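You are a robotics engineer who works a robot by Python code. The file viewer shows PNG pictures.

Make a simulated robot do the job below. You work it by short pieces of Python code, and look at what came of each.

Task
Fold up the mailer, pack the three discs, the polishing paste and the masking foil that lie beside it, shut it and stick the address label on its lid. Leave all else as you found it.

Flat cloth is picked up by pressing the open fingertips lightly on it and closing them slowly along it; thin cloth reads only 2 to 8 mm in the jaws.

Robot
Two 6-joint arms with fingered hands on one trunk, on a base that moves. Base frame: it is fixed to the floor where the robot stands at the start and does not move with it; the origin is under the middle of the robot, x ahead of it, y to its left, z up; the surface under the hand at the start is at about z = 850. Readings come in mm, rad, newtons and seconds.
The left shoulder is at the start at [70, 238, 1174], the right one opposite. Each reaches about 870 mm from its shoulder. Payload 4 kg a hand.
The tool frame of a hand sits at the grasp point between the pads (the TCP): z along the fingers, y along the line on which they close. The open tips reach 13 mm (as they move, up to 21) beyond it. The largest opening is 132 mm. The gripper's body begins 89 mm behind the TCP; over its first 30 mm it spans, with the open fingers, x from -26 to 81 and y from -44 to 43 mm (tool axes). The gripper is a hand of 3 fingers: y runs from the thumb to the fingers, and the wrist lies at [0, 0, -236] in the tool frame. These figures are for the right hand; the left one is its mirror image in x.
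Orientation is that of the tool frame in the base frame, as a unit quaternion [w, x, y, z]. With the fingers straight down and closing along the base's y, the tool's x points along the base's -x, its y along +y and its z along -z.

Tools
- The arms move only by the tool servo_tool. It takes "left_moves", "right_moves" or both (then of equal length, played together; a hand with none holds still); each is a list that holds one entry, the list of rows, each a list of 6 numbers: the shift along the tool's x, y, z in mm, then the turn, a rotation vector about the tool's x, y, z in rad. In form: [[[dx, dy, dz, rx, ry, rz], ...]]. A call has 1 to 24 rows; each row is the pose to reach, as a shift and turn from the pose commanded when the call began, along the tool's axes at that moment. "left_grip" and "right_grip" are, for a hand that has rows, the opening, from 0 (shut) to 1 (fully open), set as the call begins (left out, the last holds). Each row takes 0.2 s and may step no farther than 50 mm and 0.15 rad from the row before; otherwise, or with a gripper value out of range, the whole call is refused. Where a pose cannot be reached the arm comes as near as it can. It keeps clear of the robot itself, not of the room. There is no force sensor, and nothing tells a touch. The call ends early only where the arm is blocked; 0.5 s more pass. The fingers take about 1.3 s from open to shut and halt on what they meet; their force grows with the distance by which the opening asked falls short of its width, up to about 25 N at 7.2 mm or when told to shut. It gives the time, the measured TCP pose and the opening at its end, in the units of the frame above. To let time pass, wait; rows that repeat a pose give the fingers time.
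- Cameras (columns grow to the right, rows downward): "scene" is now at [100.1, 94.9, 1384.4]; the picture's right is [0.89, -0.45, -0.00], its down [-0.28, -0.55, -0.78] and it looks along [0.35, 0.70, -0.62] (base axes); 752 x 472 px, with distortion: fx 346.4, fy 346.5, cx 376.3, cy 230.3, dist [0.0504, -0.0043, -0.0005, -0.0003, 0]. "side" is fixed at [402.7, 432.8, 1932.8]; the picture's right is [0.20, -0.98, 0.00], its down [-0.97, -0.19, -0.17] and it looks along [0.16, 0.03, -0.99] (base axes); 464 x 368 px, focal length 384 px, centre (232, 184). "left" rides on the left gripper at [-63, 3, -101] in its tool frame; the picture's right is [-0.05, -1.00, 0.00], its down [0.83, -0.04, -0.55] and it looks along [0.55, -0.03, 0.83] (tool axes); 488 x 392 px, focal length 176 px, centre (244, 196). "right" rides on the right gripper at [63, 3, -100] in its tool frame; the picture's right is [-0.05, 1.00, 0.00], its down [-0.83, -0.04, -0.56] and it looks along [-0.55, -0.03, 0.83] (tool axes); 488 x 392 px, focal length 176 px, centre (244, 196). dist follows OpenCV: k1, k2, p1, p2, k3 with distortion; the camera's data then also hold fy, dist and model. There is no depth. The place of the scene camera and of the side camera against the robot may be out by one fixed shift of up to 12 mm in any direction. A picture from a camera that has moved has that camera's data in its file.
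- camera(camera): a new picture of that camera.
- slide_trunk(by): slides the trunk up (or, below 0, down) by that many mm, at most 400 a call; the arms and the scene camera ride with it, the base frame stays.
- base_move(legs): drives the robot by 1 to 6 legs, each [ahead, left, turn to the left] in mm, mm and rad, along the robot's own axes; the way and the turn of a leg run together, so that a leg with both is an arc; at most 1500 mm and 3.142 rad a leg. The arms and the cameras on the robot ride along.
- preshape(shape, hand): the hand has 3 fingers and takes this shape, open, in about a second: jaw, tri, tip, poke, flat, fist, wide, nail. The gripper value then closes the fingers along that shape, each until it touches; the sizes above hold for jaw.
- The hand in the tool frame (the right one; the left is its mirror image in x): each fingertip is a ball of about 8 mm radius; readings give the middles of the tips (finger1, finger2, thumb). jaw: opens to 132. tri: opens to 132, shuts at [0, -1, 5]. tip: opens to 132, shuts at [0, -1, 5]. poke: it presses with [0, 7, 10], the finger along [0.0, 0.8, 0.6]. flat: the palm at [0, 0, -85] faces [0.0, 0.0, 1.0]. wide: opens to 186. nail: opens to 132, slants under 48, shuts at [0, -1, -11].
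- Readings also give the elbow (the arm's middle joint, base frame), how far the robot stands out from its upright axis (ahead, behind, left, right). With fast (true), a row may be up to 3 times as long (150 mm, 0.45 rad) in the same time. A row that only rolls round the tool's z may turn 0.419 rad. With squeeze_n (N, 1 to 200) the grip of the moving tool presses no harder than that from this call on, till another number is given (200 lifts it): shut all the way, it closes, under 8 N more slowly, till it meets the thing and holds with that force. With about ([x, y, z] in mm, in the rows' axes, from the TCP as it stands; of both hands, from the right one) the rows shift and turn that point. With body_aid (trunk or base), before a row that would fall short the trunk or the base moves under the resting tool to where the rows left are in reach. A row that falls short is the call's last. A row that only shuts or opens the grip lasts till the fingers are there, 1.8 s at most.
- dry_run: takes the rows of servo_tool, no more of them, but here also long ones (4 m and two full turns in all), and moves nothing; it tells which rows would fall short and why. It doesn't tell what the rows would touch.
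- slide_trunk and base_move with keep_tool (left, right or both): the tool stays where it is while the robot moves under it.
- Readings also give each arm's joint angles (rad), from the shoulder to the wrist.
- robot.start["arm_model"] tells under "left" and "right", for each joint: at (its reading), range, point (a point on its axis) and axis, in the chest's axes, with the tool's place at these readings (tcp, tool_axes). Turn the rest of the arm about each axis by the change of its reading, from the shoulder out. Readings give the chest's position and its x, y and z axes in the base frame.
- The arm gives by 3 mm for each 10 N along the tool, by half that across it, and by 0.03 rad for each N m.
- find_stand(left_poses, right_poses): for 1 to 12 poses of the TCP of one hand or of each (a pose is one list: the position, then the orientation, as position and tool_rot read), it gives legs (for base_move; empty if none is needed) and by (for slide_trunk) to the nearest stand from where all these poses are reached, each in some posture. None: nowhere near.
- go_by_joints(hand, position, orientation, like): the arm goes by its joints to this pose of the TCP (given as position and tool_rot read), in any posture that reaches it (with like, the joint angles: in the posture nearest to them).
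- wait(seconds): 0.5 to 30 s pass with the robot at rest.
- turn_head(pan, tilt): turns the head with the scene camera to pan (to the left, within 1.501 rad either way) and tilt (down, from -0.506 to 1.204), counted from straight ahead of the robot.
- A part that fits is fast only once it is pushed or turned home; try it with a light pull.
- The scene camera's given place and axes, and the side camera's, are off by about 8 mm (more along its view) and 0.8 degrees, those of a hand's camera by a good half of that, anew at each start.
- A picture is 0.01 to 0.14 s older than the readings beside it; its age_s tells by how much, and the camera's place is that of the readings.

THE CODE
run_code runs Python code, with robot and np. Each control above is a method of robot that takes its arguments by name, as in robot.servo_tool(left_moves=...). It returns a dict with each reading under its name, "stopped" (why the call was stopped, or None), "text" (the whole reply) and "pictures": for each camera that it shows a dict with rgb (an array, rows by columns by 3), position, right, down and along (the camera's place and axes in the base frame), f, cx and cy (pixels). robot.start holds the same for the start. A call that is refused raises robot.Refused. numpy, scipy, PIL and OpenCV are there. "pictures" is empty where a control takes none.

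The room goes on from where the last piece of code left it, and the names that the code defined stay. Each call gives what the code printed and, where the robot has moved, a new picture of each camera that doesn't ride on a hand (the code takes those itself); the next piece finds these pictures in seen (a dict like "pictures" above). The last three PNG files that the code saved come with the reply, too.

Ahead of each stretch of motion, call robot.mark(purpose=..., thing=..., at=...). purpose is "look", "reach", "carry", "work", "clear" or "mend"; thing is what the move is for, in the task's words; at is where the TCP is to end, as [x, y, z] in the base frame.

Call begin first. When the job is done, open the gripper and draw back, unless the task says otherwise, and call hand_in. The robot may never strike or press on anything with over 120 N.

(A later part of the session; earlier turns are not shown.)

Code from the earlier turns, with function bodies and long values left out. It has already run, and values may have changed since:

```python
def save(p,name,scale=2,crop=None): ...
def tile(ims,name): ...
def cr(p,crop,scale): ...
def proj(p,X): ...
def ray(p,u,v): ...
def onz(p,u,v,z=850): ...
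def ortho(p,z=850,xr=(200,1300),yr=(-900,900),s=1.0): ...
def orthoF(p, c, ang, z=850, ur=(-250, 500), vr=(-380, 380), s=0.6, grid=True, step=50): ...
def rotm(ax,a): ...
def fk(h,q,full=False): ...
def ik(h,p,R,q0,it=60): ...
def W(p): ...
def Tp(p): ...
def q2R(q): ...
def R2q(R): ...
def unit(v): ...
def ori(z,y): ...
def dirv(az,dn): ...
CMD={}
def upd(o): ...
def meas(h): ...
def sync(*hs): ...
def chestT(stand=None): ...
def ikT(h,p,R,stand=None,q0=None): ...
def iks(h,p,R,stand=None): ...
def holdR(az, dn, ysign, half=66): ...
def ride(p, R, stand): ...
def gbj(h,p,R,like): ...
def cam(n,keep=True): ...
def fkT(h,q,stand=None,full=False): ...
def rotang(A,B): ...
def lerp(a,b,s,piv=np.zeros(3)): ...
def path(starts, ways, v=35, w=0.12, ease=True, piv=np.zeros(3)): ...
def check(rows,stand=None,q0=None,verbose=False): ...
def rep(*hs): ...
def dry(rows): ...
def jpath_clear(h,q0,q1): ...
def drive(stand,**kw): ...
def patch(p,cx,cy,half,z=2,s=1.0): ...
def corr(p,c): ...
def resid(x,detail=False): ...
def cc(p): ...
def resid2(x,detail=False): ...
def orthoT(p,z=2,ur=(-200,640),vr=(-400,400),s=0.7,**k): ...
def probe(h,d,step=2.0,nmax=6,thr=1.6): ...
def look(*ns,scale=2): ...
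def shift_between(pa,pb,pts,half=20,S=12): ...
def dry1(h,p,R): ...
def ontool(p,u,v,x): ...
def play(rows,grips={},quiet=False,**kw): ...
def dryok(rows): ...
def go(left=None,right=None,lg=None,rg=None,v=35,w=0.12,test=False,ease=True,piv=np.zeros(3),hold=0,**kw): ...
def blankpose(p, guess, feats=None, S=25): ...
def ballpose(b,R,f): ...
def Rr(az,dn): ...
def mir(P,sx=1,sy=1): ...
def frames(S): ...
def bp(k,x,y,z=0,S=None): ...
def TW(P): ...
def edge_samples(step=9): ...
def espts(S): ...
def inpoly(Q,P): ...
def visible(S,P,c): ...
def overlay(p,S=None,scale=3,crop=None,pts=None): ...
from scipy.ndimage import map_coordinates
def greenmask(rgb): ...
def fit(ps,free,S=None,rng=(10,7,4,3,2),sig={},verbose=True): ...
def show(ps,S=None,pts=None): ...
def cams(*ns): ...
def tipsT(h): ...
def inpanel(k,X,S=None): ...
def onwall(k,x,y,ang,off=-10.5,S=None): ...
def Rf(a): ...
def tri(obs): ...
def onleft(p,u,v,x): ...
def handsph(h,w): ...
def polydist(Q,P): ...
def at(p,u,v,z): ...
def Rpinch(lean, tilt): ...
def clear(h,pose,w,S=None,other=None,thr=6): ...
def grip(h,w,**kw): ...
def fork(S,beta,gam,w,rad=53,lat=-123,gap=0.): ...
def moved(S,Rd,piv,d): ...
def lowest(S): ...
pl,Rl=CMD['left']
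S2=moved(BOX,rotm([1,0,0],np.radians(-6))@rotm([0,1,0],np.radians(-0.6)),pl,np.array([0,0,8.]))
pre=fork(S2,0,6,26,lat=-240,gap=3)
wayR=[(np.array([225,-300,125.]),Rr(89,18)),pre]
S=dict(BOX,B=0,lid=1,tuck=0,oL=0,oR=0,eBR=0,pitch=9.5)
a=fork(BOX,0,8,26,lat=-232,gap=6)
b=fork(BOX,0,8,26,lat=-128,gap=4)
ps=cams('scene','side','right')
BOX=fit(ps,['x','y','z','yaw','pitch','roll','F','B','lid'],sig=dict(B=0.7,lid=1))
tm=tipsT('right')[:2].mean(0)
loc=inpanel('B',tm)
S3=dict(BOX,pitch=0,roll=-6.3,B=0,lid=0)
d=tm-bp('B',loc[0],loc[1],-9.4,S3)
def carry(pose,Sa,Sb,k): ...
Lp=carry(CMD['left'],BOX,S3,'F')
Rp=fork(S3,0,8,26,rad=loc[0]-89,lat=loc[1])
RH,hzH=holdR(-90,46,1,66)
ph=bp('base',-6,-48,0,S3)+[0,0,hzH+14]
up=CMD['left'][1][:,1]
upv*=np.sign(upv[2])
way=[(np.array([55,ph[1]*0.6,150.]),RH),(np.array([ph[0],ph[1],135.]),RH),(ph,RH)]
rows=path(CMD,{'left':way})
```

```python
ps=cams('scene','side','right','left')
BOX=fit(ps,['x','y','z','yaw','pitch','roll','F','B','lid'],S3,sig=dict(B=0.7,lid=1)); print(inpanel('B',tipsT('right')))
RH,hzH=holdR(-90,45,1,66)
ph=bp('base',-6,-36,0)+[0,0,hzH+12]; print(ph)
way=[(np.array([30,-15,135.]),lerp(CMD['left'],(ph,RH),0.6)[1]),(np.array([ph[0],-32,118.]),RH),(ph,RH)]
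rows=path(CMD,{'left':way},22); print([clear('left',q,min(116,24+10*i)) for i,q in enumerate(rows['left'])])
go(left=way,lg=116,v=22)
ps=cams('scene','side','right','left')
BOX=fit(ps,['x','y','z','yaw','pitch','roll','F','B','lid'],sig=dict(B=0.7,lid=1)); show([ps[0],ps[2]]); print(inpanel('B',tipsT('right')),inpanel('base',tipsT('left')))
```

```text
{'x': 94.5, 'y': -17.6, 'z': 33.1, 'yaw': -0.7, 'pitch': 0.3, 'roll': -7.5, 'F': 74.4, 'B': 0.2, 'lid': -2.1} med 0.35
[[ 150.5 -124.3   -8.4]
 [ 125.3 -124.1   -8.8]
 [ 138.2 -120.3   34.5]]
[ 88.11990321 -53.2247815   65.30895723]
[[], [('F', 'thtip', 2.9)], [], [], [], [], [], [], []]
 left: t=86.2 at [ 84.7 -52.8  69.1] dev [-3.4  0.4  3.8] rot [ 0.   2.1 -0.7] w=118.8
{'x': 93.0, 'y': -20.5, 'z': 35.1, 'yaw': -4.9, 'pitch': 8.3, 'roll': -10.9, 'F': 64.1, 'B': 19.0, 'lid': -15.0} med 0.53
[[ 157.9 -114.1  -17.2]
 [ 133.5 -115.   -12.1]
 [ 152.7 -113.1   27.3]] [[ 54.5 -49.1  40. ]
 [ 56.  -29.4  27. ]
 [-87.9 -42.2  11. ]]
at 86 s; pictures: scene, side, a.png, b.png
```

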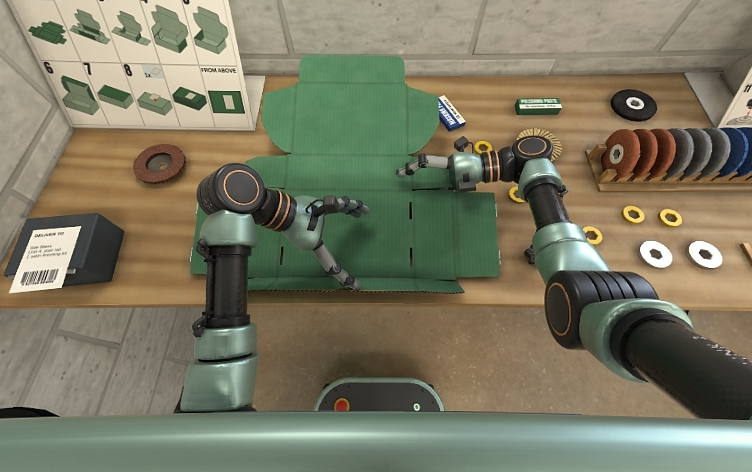

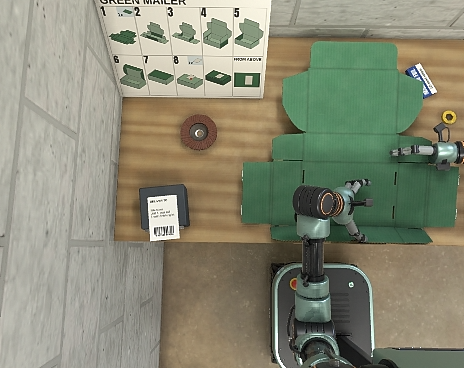

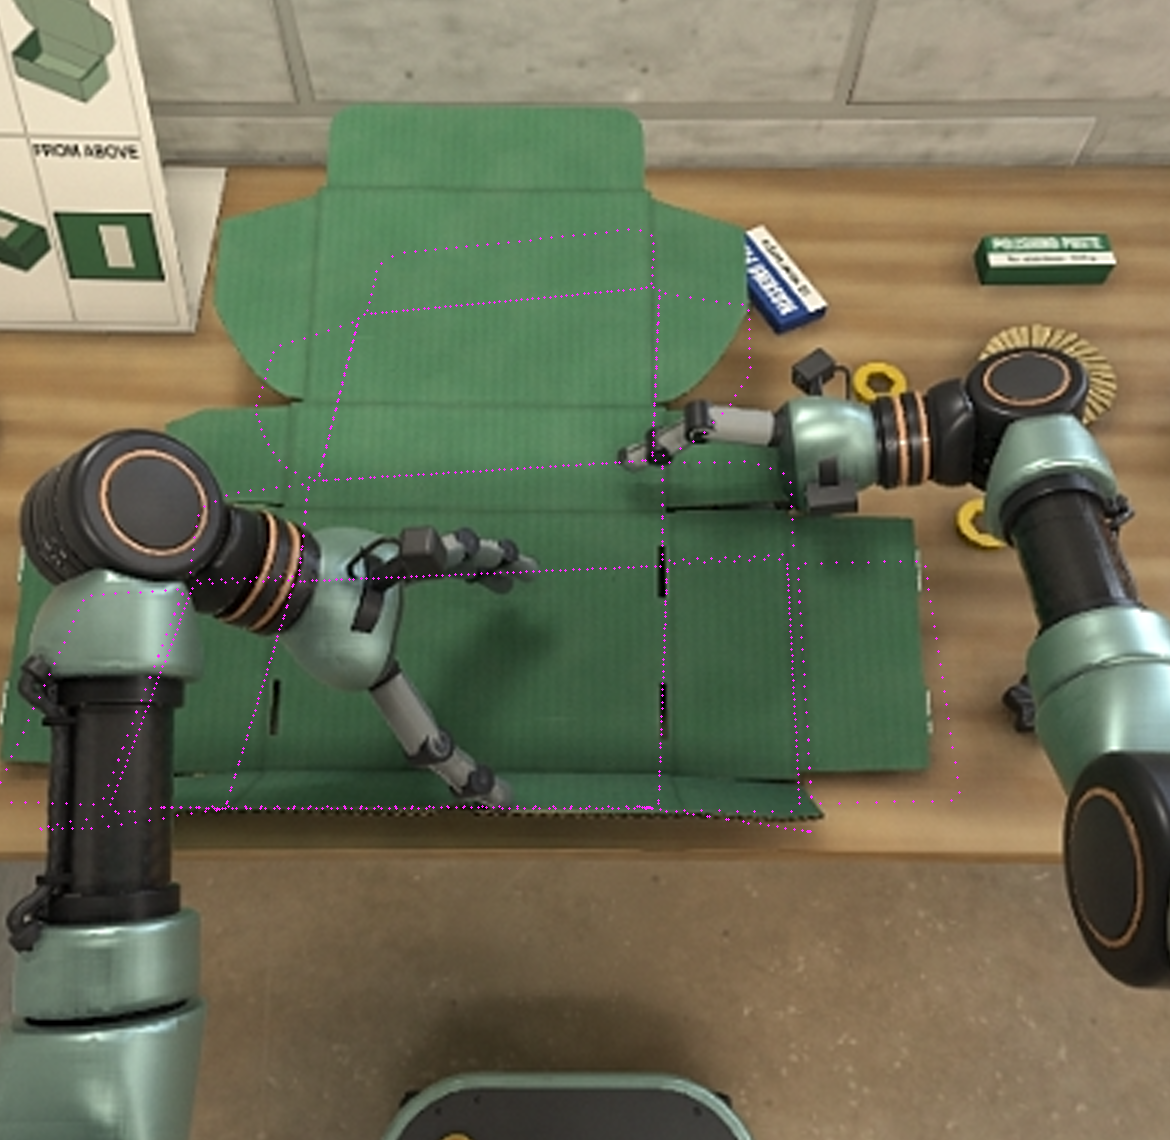

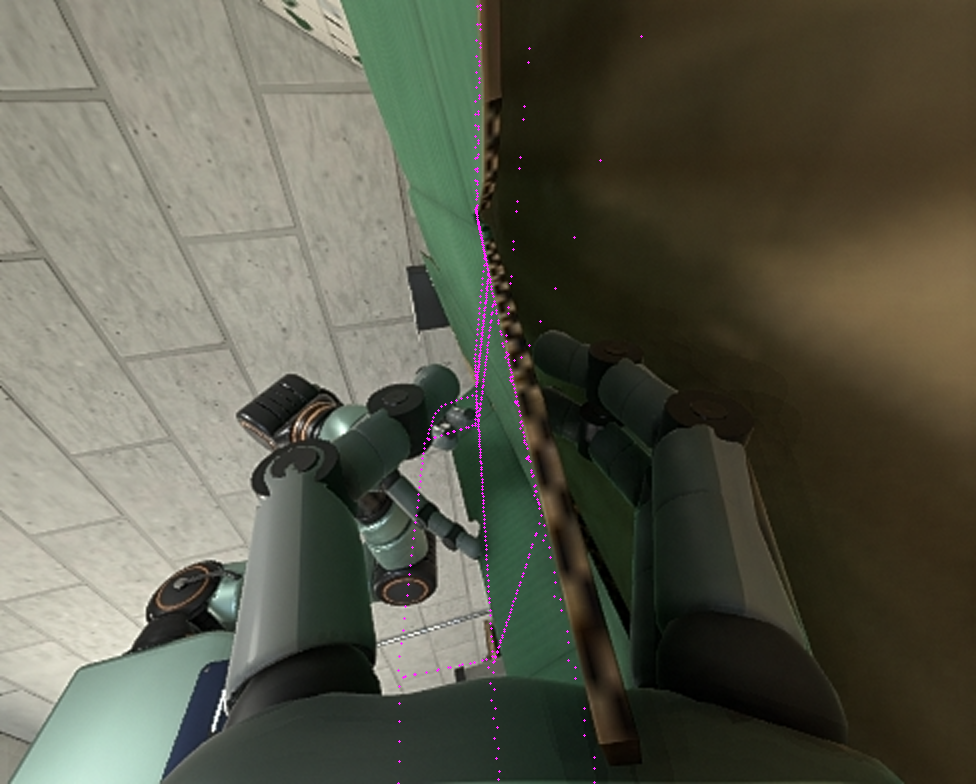

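```python
S=dict(BOX,x=120,y=-18,z=24,yaw=-1,pitch=-14,roll=0,F=72,B=0,lid=0)
BOX=fit(ps,['x','y','z','yaw','pitch','roll','F','B','lid'],S,rng=(14,10,7,4,3,2),sig=dict(B=1,lid=1)); show([ps[0],ps[2],ps[3]]); print(inpanel('B',tipsT('right')),inpanel('F',tipsT('left')),inpanel('base',tipsT('left')))
```

```text
{'x': 126.8, 'y': -29.1, 'z': 30.8, 'yaw': -0.4, 'pitch': -17.7, 'roll': 0.5, 'F': 74.0, 'B': -10.5, 'lid': 4.0} med 0.35
[[ 120.5 -115.2  -21.7]
 [  95.7 -114.7  -17.8]
 [ 113.  -105.1   21.3]] [[ -88.5  -36.7  130.1]
 [ -74.4  -19.9  121.2]
 [-161.4  -23.6    4.8]] [[  36.1  -36.7   35.5]
 [  31.5  -19.9   19.4]
 [-104.4  -23.6   70.9]]
at 86 s; pictures: a.png, b.png, c.png
```

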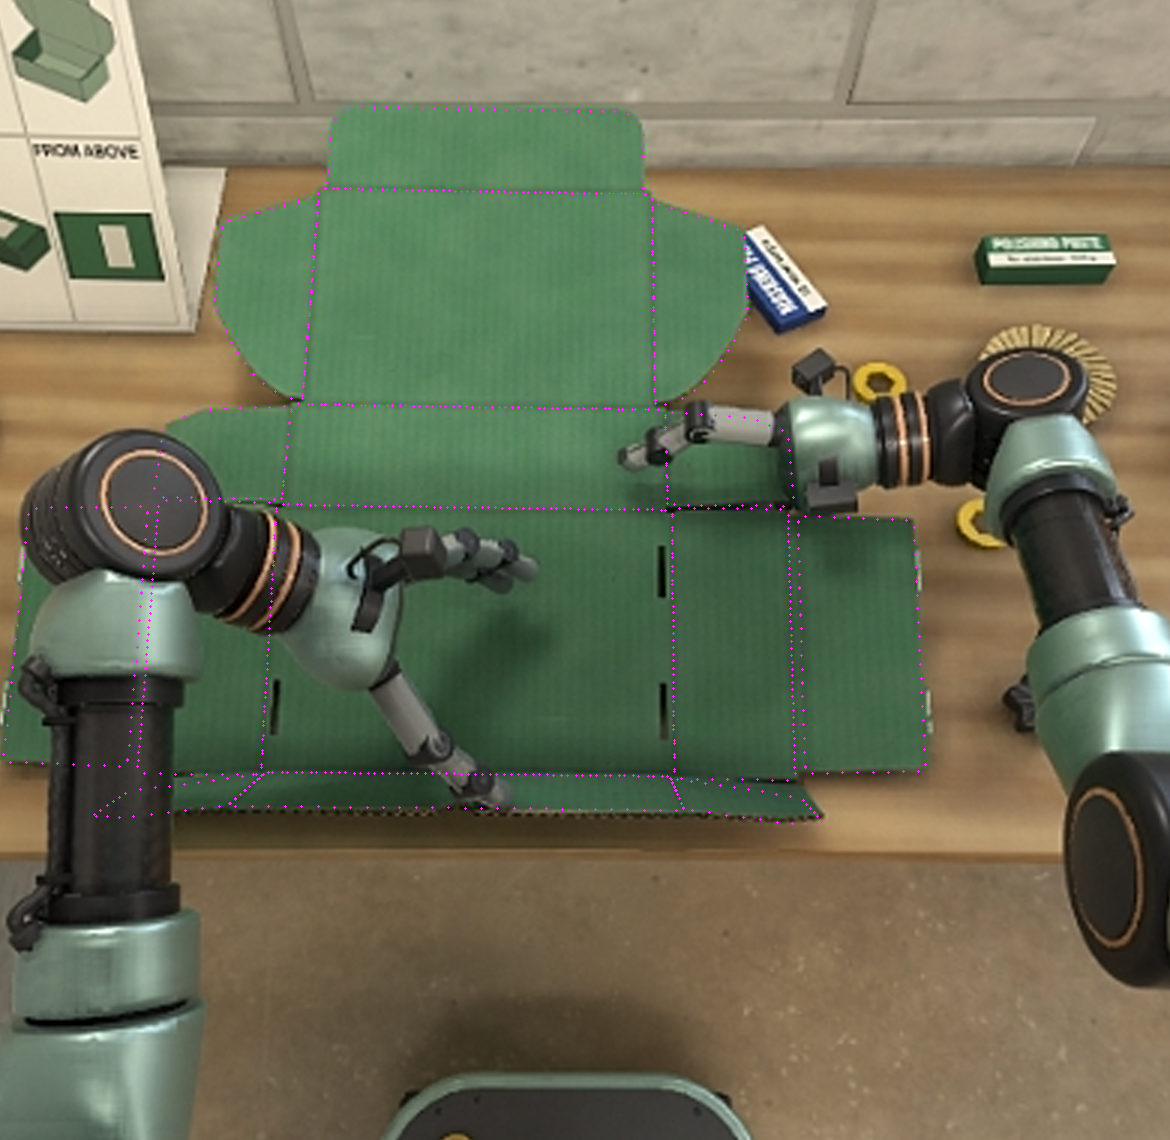

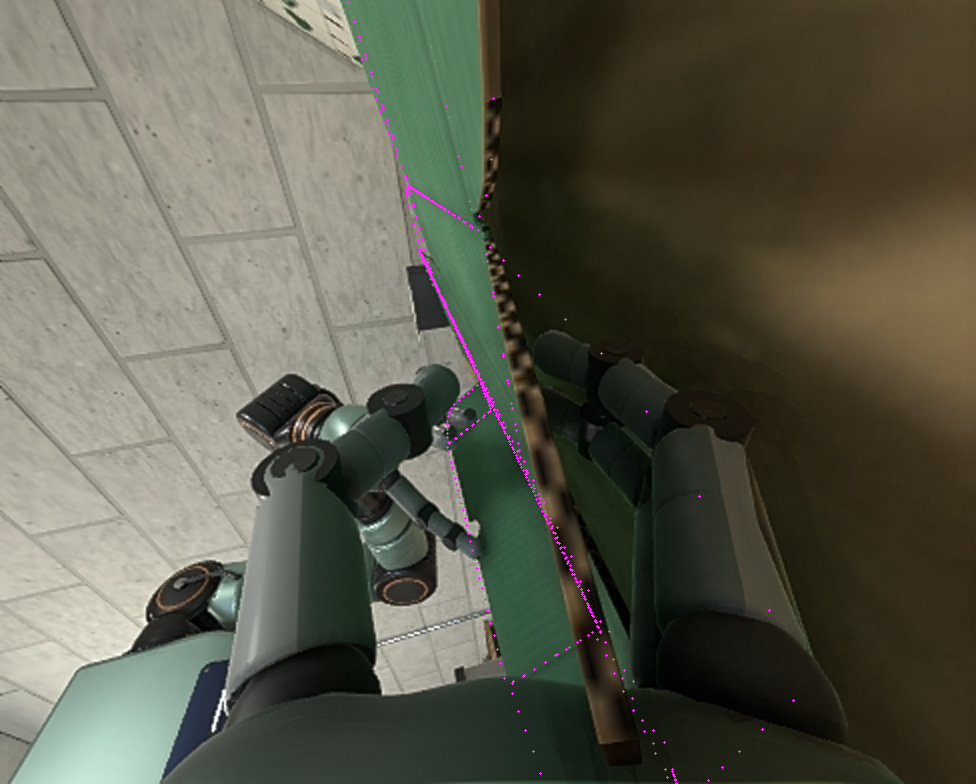

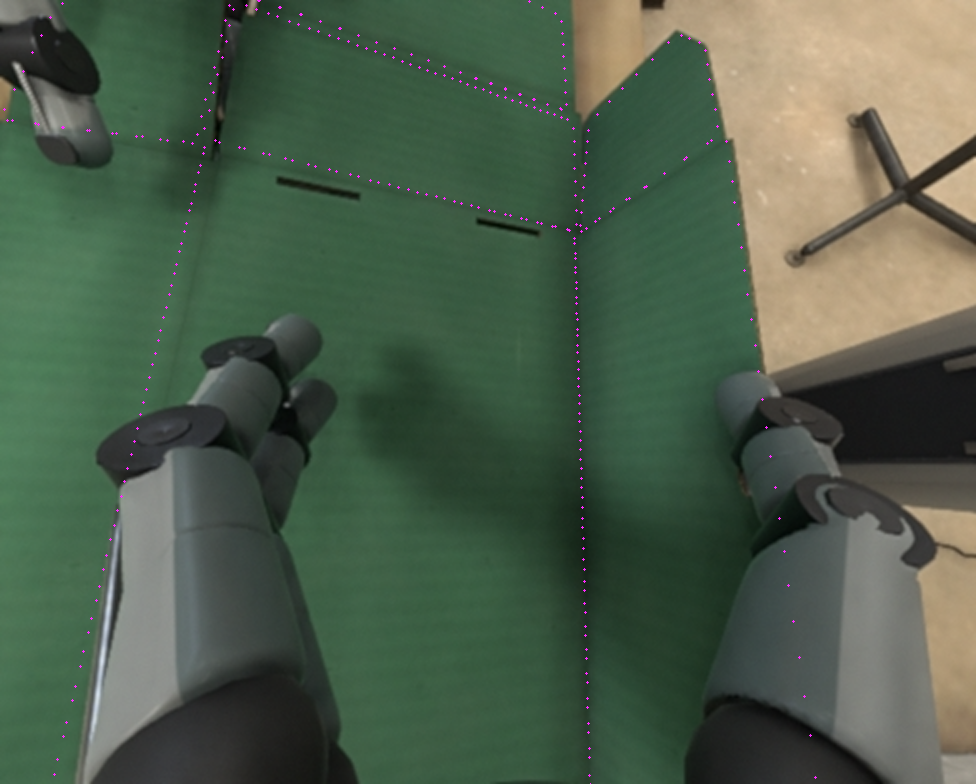

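```python
S=dict(BOX,B=0,lid=0,pitch=-14,z=24)
BOX=fit([ps[0],ps[1],ps[3]],['x','y','z','yaw','pitch','roll','F','B','lid','eBR'],S,rng=(6,4,3,2),sig=dict(B=0.3,lid=0.5)); loc=inpanel('B',tipsT('right')); print(loc,lowest(BOX))
robot.mark(purpose="mend",thing="mailer's back wall",at=W(fork(BOX,0,10,26,lat=-126)[0]).tolist())
q=fork(BOX,0,10,26,lat=-125,gap=5); print(q[0],CMD['right'][0],clear('right',q,26))
go(right=[q],v=9,w=0.06)
ps=cams('scene','side','left')
BOX=fit(ps,['x','y','z','yaw','pitch','roll','F','B','lid','eBR'],rng=(8,6,4,3,2),sig=dict(B=0.5,lid=0.5)); loc=inpanel('B',tipsT('right')); print(loc)
show([ps[0],cam('right')])
```

```text
{'x': 128.2, 'y': -29.5, 'z': 26.9, 'yaw': -0.4, 'pitch': -14.5, 'roll': 0.5, 'F': 71.0, 'B': -0.3, 'lid': -3.6, 'eBR': -6.0} med 0.28
[[ 117.  -114.7  -16.5]
 [  93.  -114.2   -9.6]
 [ 114.8 -104.7   27.2]] (np.str_('eFR'), array([  29.8, -236.5,    0.3]))
[ 263.41775311 -156.22458943   68.04963417] [ 232.04946764 -144.28840702   60.7034882 ] [('B', 'f1tip', 5.0), ('eBR', 'f22', -8.0)]
 right: t=87.9 at [ 263.4 -155.6   68.2] dev [0.  0.6 0.2] rot [0.  0.3 0.3] w=25.9
{'x': 133.0, 'y': -35.1, 'z': 14.9, 'yaw': -2.2, 'pitch': -14.1, 'roll': -0.7, 'F': 85.1, 'B': 6.3, 'lid': -0.7, 'eBR': -0.6} med 0.38
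[[ 155.6 -113.4  -11.4]
 [ 131.  -113.6   -8.8]
 [ 147.8 -108.6   32.5]]
at 89 s; pictures: scene, side, a.png, b.png
```

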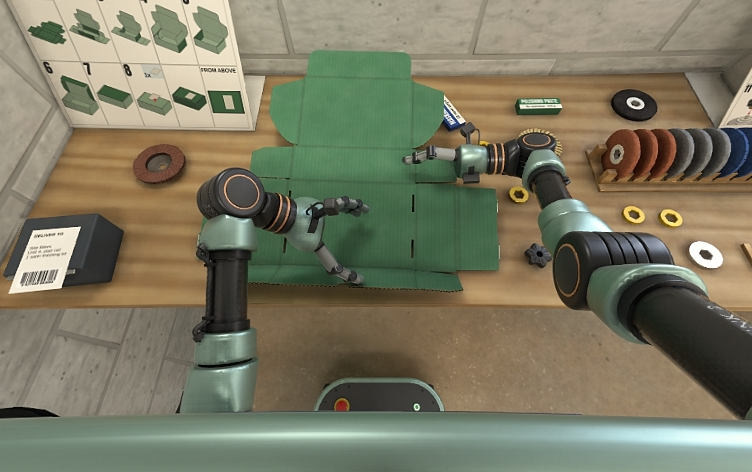

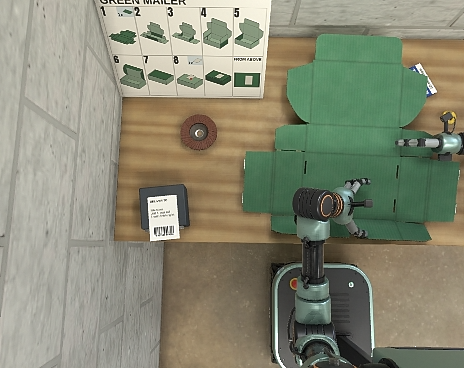

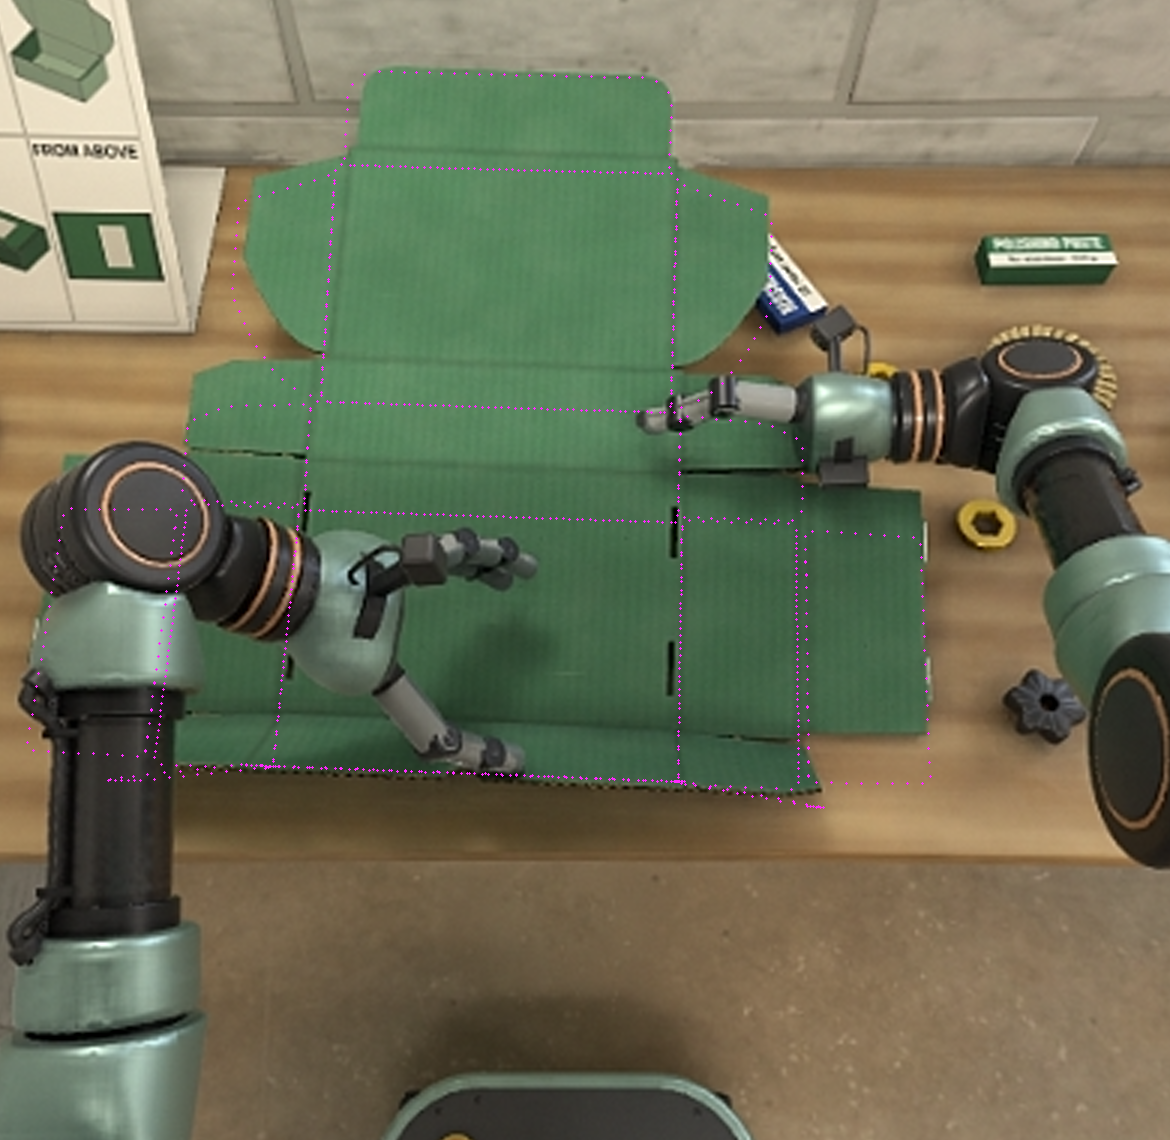

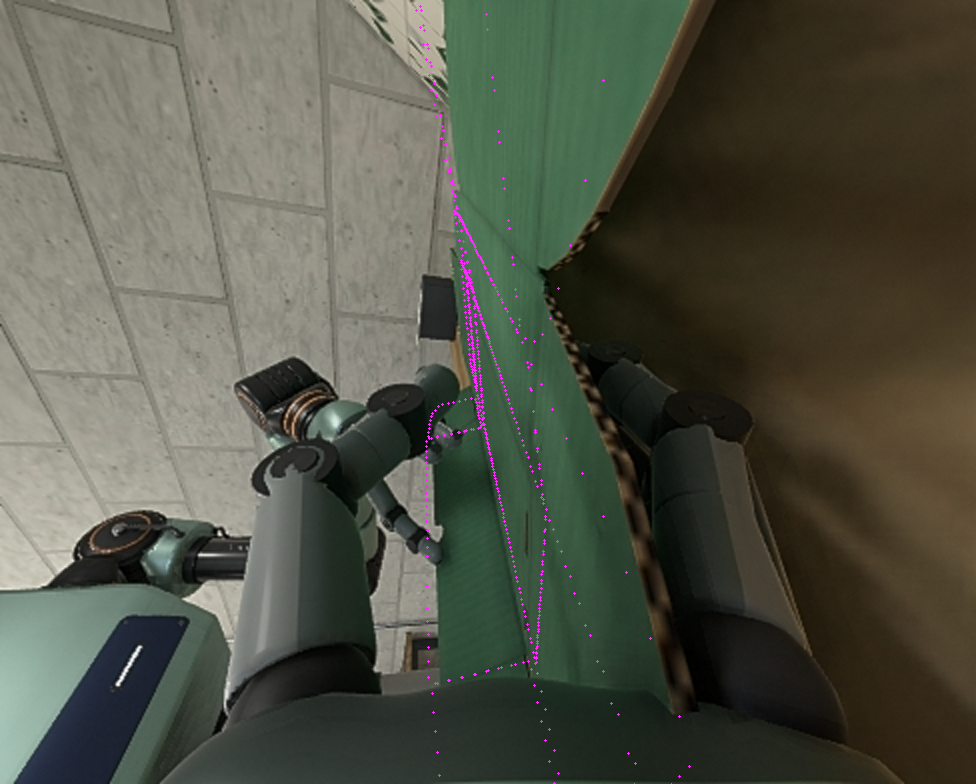

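```python
def multifit(ps,free,S,grid,**kw):
    import itertools
    best=None
    for vals in itertools.product(*grid.values()):
        T=dict(S); T.update(zip(grid.keys(),vals)); T=fit(ps,free,T,verbose=False,**kw); sc=score(ps,T)
        if best is None or sc>best[0]: best=(sc,T)
    print('score',round(best[0],3),{k:round(float(best[1][k]),1) for k in free}); return best[1]
def score(ps,S):
    P,D=espts(S); tot=[]
    for p in ps:
        q=cc(p); g=greenmask(p['rgb']); I_=np.log(p['rgb'][...,1].astype(np.float32)+8)
        vis=visible(S,P,Tp(q['position'])); uv=proj(q,TW(P)); d=proj(q,TW(P+D))-uv; n=np.stack([-d[:,1],d[:,0]],1)/(np.linalg.norm(d,axis=1)[:,None]+1e-9)
        h,w=g.shape; vis&=(uv[:,0]>3)&(uv[:,0]<w-4)&(uv[:,1]>3)&(uv[:,1]<h-4)
        s=lambda A,t:map_coordinates(A,[(uv+t*n)[:,1],(uv+t*n)[:,0]],order=1,mode='nearest')
        ga,gb=s(g,2),s(g,-2); ia,ib,i0=s(I_,2),s(I_,-2),s(I_,0)
        sc=np.maximum(np.abs(ga-gb),np.minimum(ga,gb)*np.clip(np.maximum(5*(np.minimum(ia,ib)-i0),2.5*np.abs(ia-ib)),0,0.8))
        tot.append(sc[vis])
    return float(np.concatenate(tot).mean())
S=dict(BOX,y=-36,yaw=-2,pitch=-13,z=23,roll=0,F=68,B=0,lid=0,eBR=0)
BOX=multifit(ps,['x','y','z','yaw','pitch','roll','F','B','lid'],S,dict(x=(155,168)),sig=dict(B=0.5,lid=0.5)); print(inpanel('B',tipsT('right')),inpanel('F',tipsT('left')),inpanel('base',tipsT('left'))); rep(); show([ps[0],ps[2]])
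```

```text
score 0.426 {'x': 164.2, 'y': -37.0, 'z': 26.7, 'yaw': -2.5, 'pitch': -13.8, 'roll': 0.3, 'F': 59.0, 'B': 2.6, 'lid': -5.3}
[[ 123.6 -112.1   -6.9]
 [  98.9 -112.5   -6.1]
 [ 112.7 -106.7   36.2]] [[ -85.1  -29.9  103.3]
 [ -73.1  -13.    91.7]
 [-160.   -26.4    4.3]] [[   1.6  -29.9   49.8]
 [  -2.2  -13.    33.6]
 [-121.9  -26.4   63.1]]
 left: t=87.9 at [ 87.1 -54.   67. ] dev [-1.1 -0.8  1.7] rot [-0.   0.2 -0.1] w=112.1
 right: t=87.9 at [ 263.4 -155.6   68.2] dev [0.  0.6 0.2] rot [0.  0.3 0.3] w=25.9
at 89 s; pictures: a.png, b.png
```

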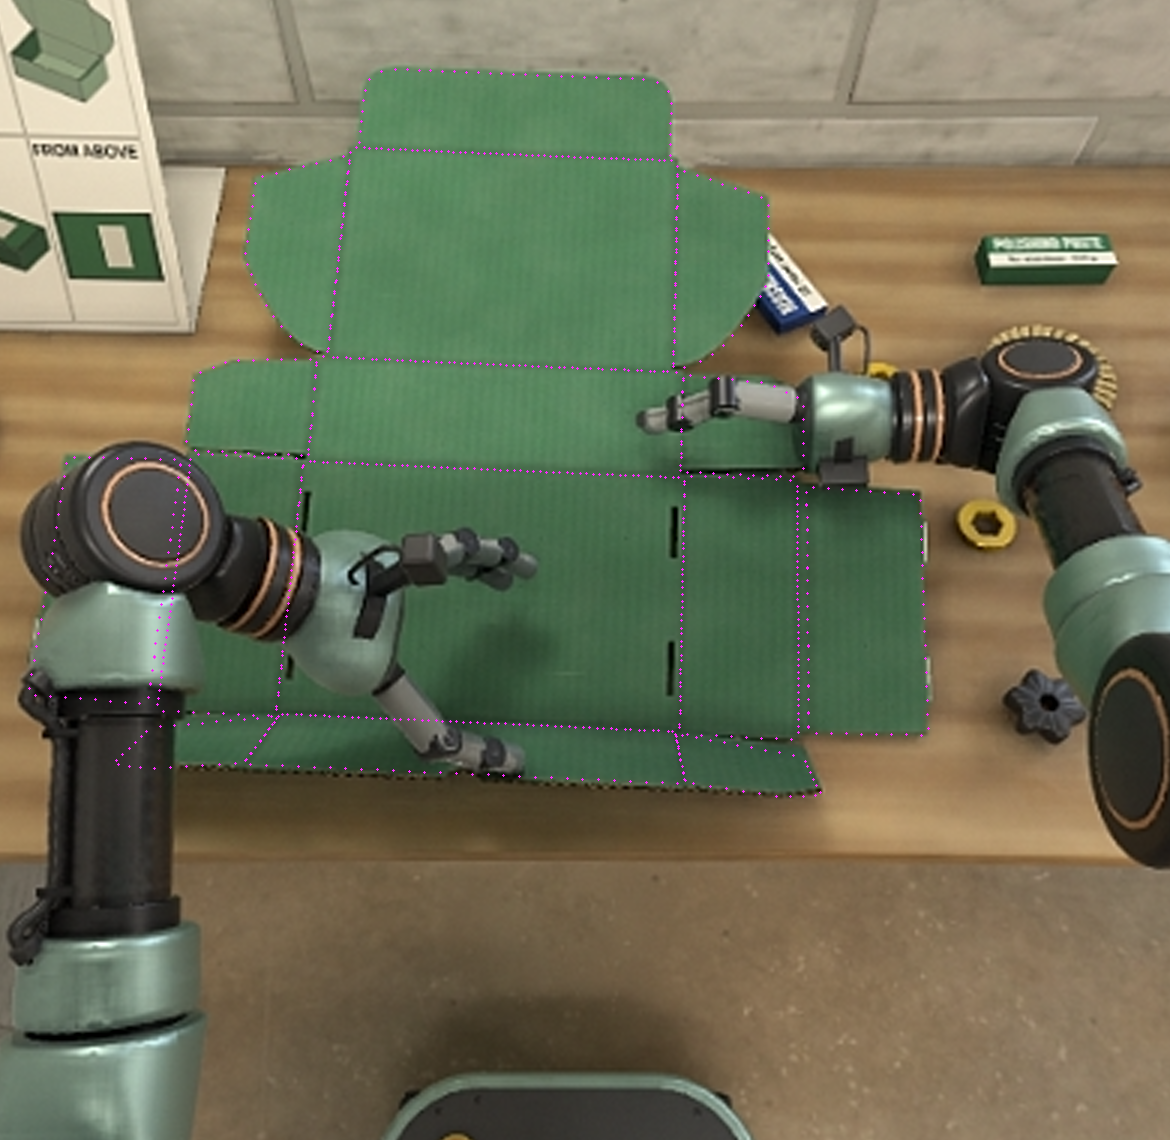

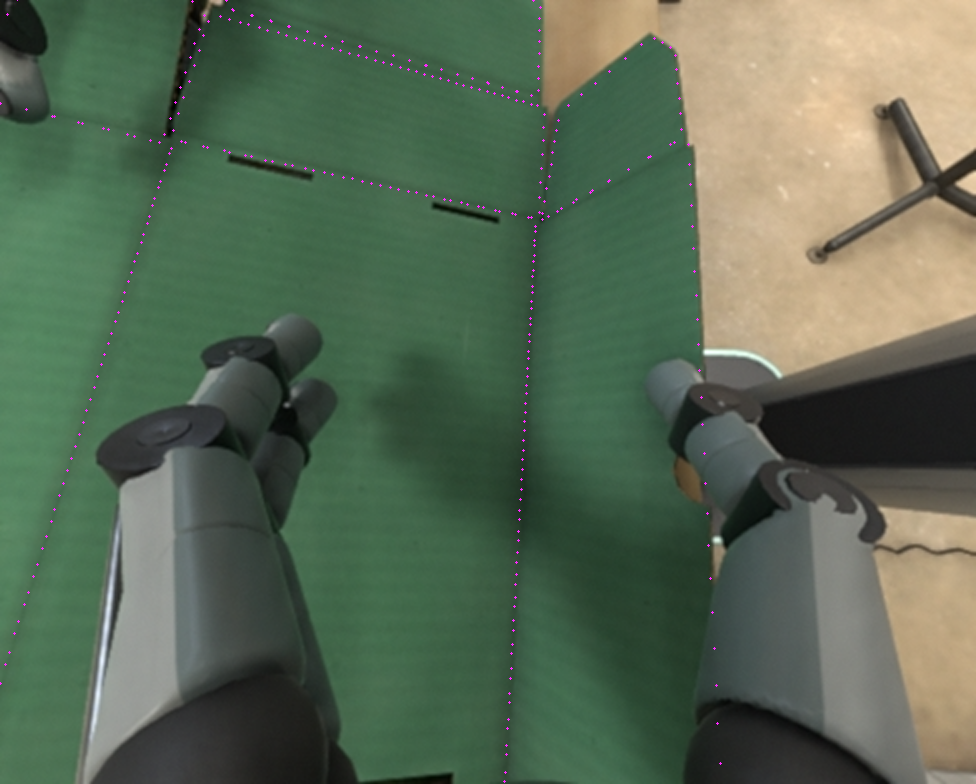

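```python
robot.mark(purpose="mend",thing="mailer's base",at=W([158,-62,80]).tolist())
go(left=[((115,-56,82),RH),((158,-62,82),RH)],lg=104,v=14)
ps=cams('scene','side','left')
S=dict(BOX,pitch=0,z=38,roll=-7,F=74,B=0,lid=0)
BOX=multifit(ps,['x','y','z','yaw','pitch','roll','F','B','lid'],S,dict(x=(150,163),pitch=(0,-6)),sig=dict(B=0.5,lid=0.5)); print(inpanel('B',tipsT('right')),inpanel('base',tipsT('left'))); show([ps[0],ps[2],cam('right')])
```

```text
left: t=90.4 at [157.  -61.5  83.6] dev [-1.   0.5  1.6] rot [-0.1  0.2 -0.2] w=102.2
score 0.424 {'x': 154.5, 'y': -32.3, 'z': 39.5, 'yaw': -3.3, 'pitch': 3.1, 'roll': -8.5, 'F': 66.1, 'B': 15.0, 'lid': -18.8}
[[ 130.1 -115.6  -11.8]
 [ 106.3 -115.5  -11.8]
 [ 116.7 -116.5   31.9]] [[ 62.  -46.3  50.3]
 [ 62.6 -26.3  35.5]
 [-58.3 -39.5  28.8]]
at 90 s; pictures: scene, side, a.png, b.png, c.png
```

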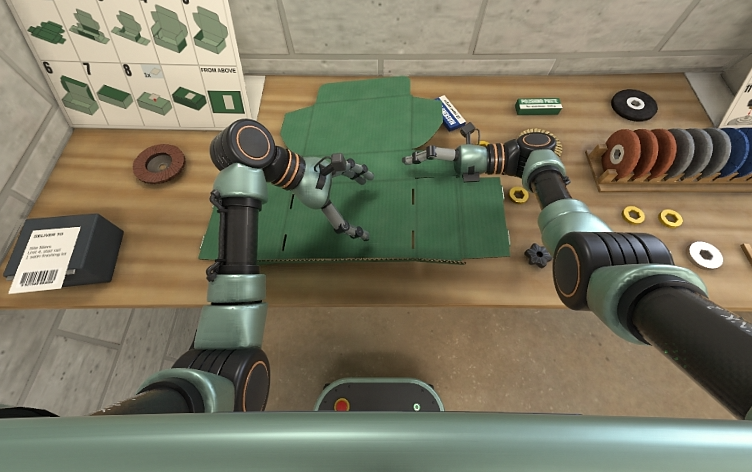

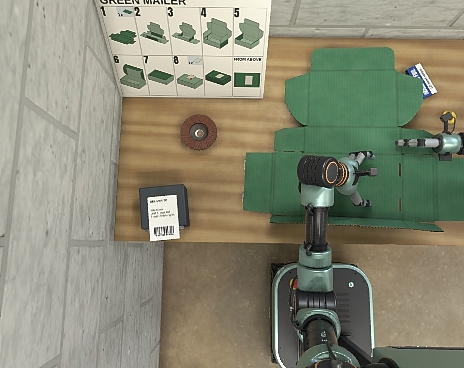

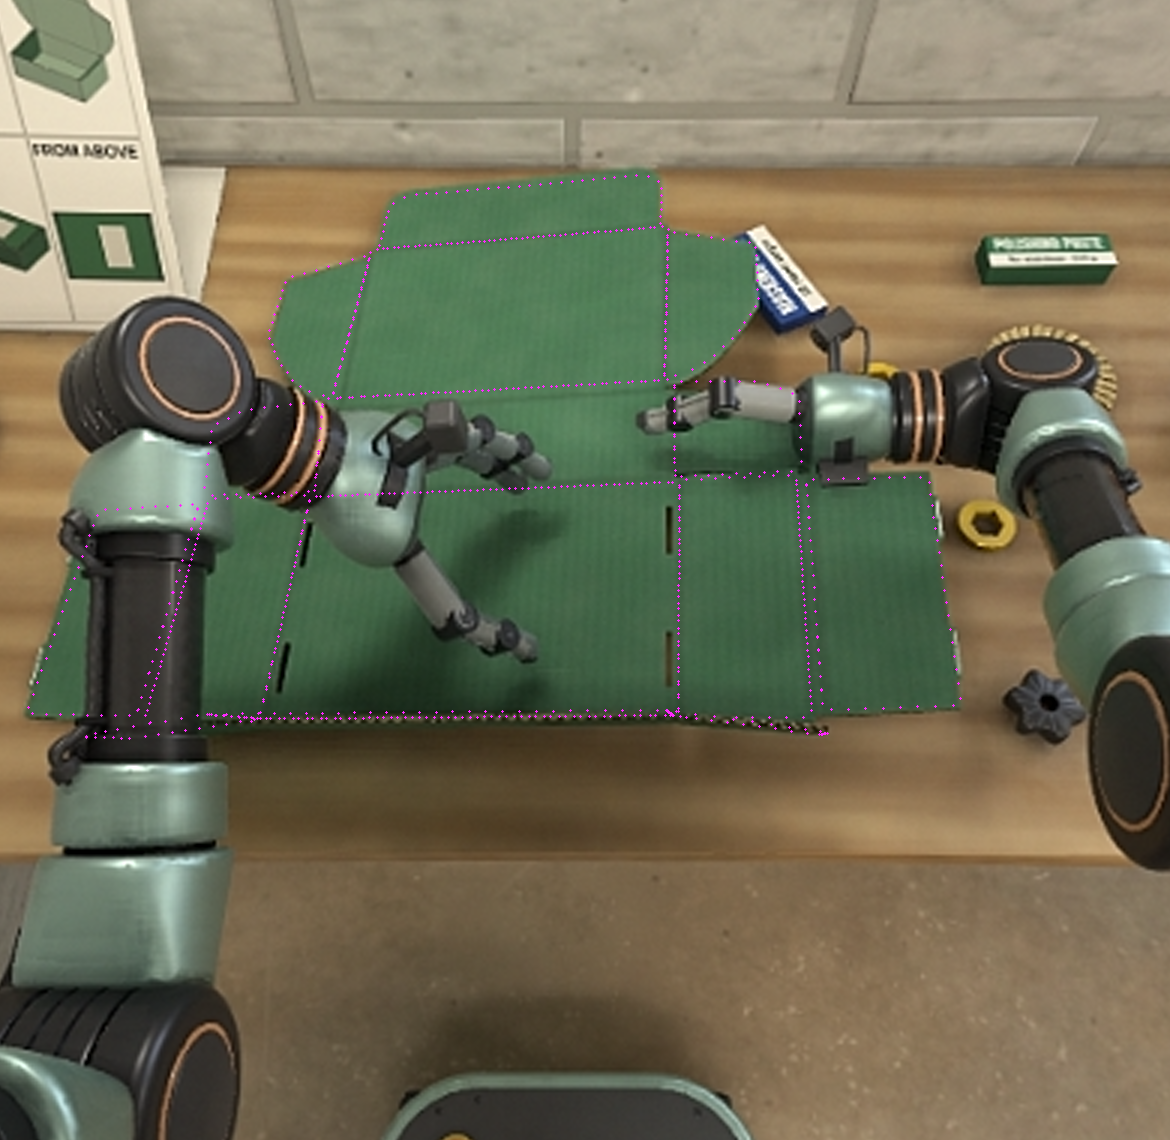

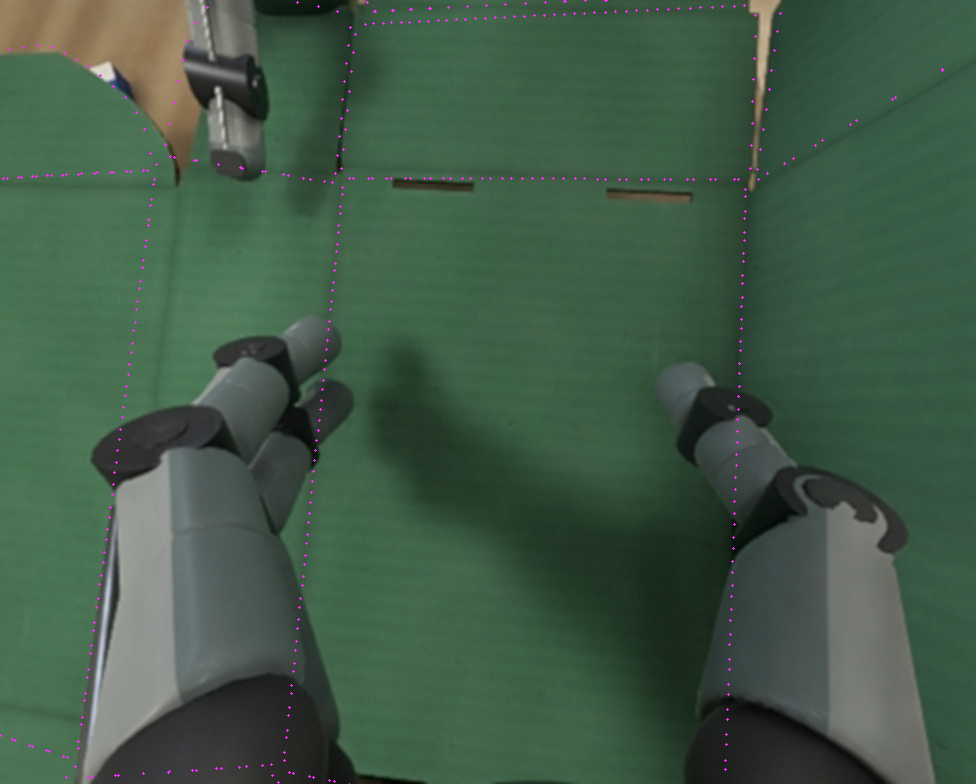

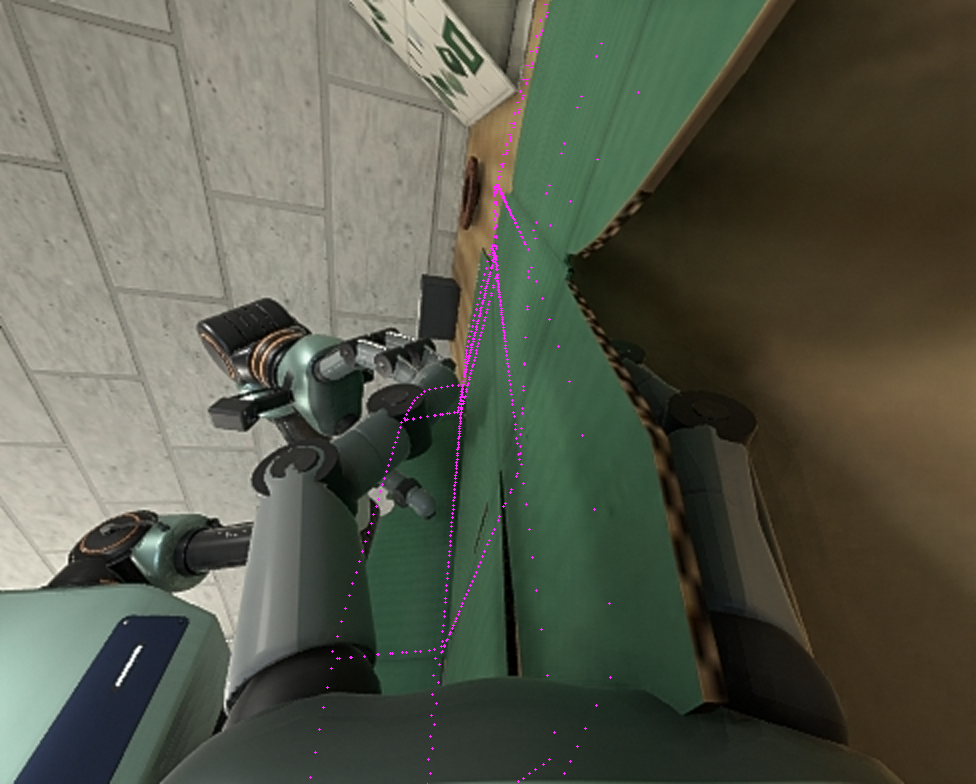

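```python
S=dict(BOX,B=0,lid=0,pitch=-1,eBR=5)
BOX=fit(ps,['x','y','z','yaw','pitch','roll','F'],S); print(inpanel('B',tipsT('right')),lowest(BOX))
tm=tipsT('right')[:2].mean(0); loc=inpanel('B',tm)
S4=dict(BOX,pitch=-14.5,roll=0); d=tm-bp('B',loc[0],loc[1],-9.4,S4); S4.update(x=S4['x']+d[0],y=S4['y']+d[1],z=S4['z']+d[2]); print({k:round(S4[k],1) for k in('x','y','z')},bp('base',-89,0,0,S4))
S4['z']+=1.7-bp('base',-89,0,0,S4)[2]
Rb=frames(S4)['base'][1]; RH2=rotm([0,1,0],np.radians(-3))@Rb@holdR(-90,46,1,60)[0]
th=np.array([0,-60.5,4]); pt=bp('base',-67,-30,10.5,S4)-RH2@th; print(pt,clear('left',(pt,RH2),103,S4))
robot.mark(purpose="work",thing="mailer's base (hold it down)",at=W(pt).tolist())
go(left=[(pt+[0,0,30],RH2),(pt+[0,0,-4],RH2)],v=12)
ps=cams('scene','side','left')
BOX=fit(ps,['x','y','z','yaw','pitch','roll','F'],S4,rng=(12,8,5,3,2)); print(inpanel('B',tipsT('right')),inpanel('base',tipsT('left'))); show([ps[0],ps[2]])
```

```text
{'x': 154.4, 'y': -32.4, 'z': 40.6, 'yaw': -3.2, 'pitch': 2.3, 'roll': -8.8, 'F': 67.1} med 0.38
[[ 131.9 -115.3   -4.1]
 [ 108.8 -115.1   -9.8]
 [ 108.2 -116.3   35. ]] (np.str_('iL'), array([247.6, 254.4,  -7.6]))
{'x': np.float64(156.2), 'y': np.float64(-32.2), 'z': np.float64(25.3)} [ 70.19159825 -27.37969355   2.99990954]
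[142.32926694 -58.76908582  42.49738773] [('base', 'thtip', 0.7)]
 left: t=92.2 at [140.3 -58.   44.1] dev [-2.1  0.7  5.6] rot [-0.4  0.8  0. ] w=102.1
{'x': 153.0, 'y': -34.1, 'z': 25.8, 'yaw': -1.6, 'pitch': -13.0, 'roll': 0.3, 'F': 71.1} med 0.32
[[ 132.4 -117.4   -5.4]
 [ 108.2 -117.6   -5.3]
 [ 119.4 -111.7   37.8]] [[ 51.3 -38.2  34.1]
 [ 53.7 -20.6  16.6]
 [-66.8 -25.8  10.4]]
at 92 s; pictures: scene, side, a.png, b.png
```

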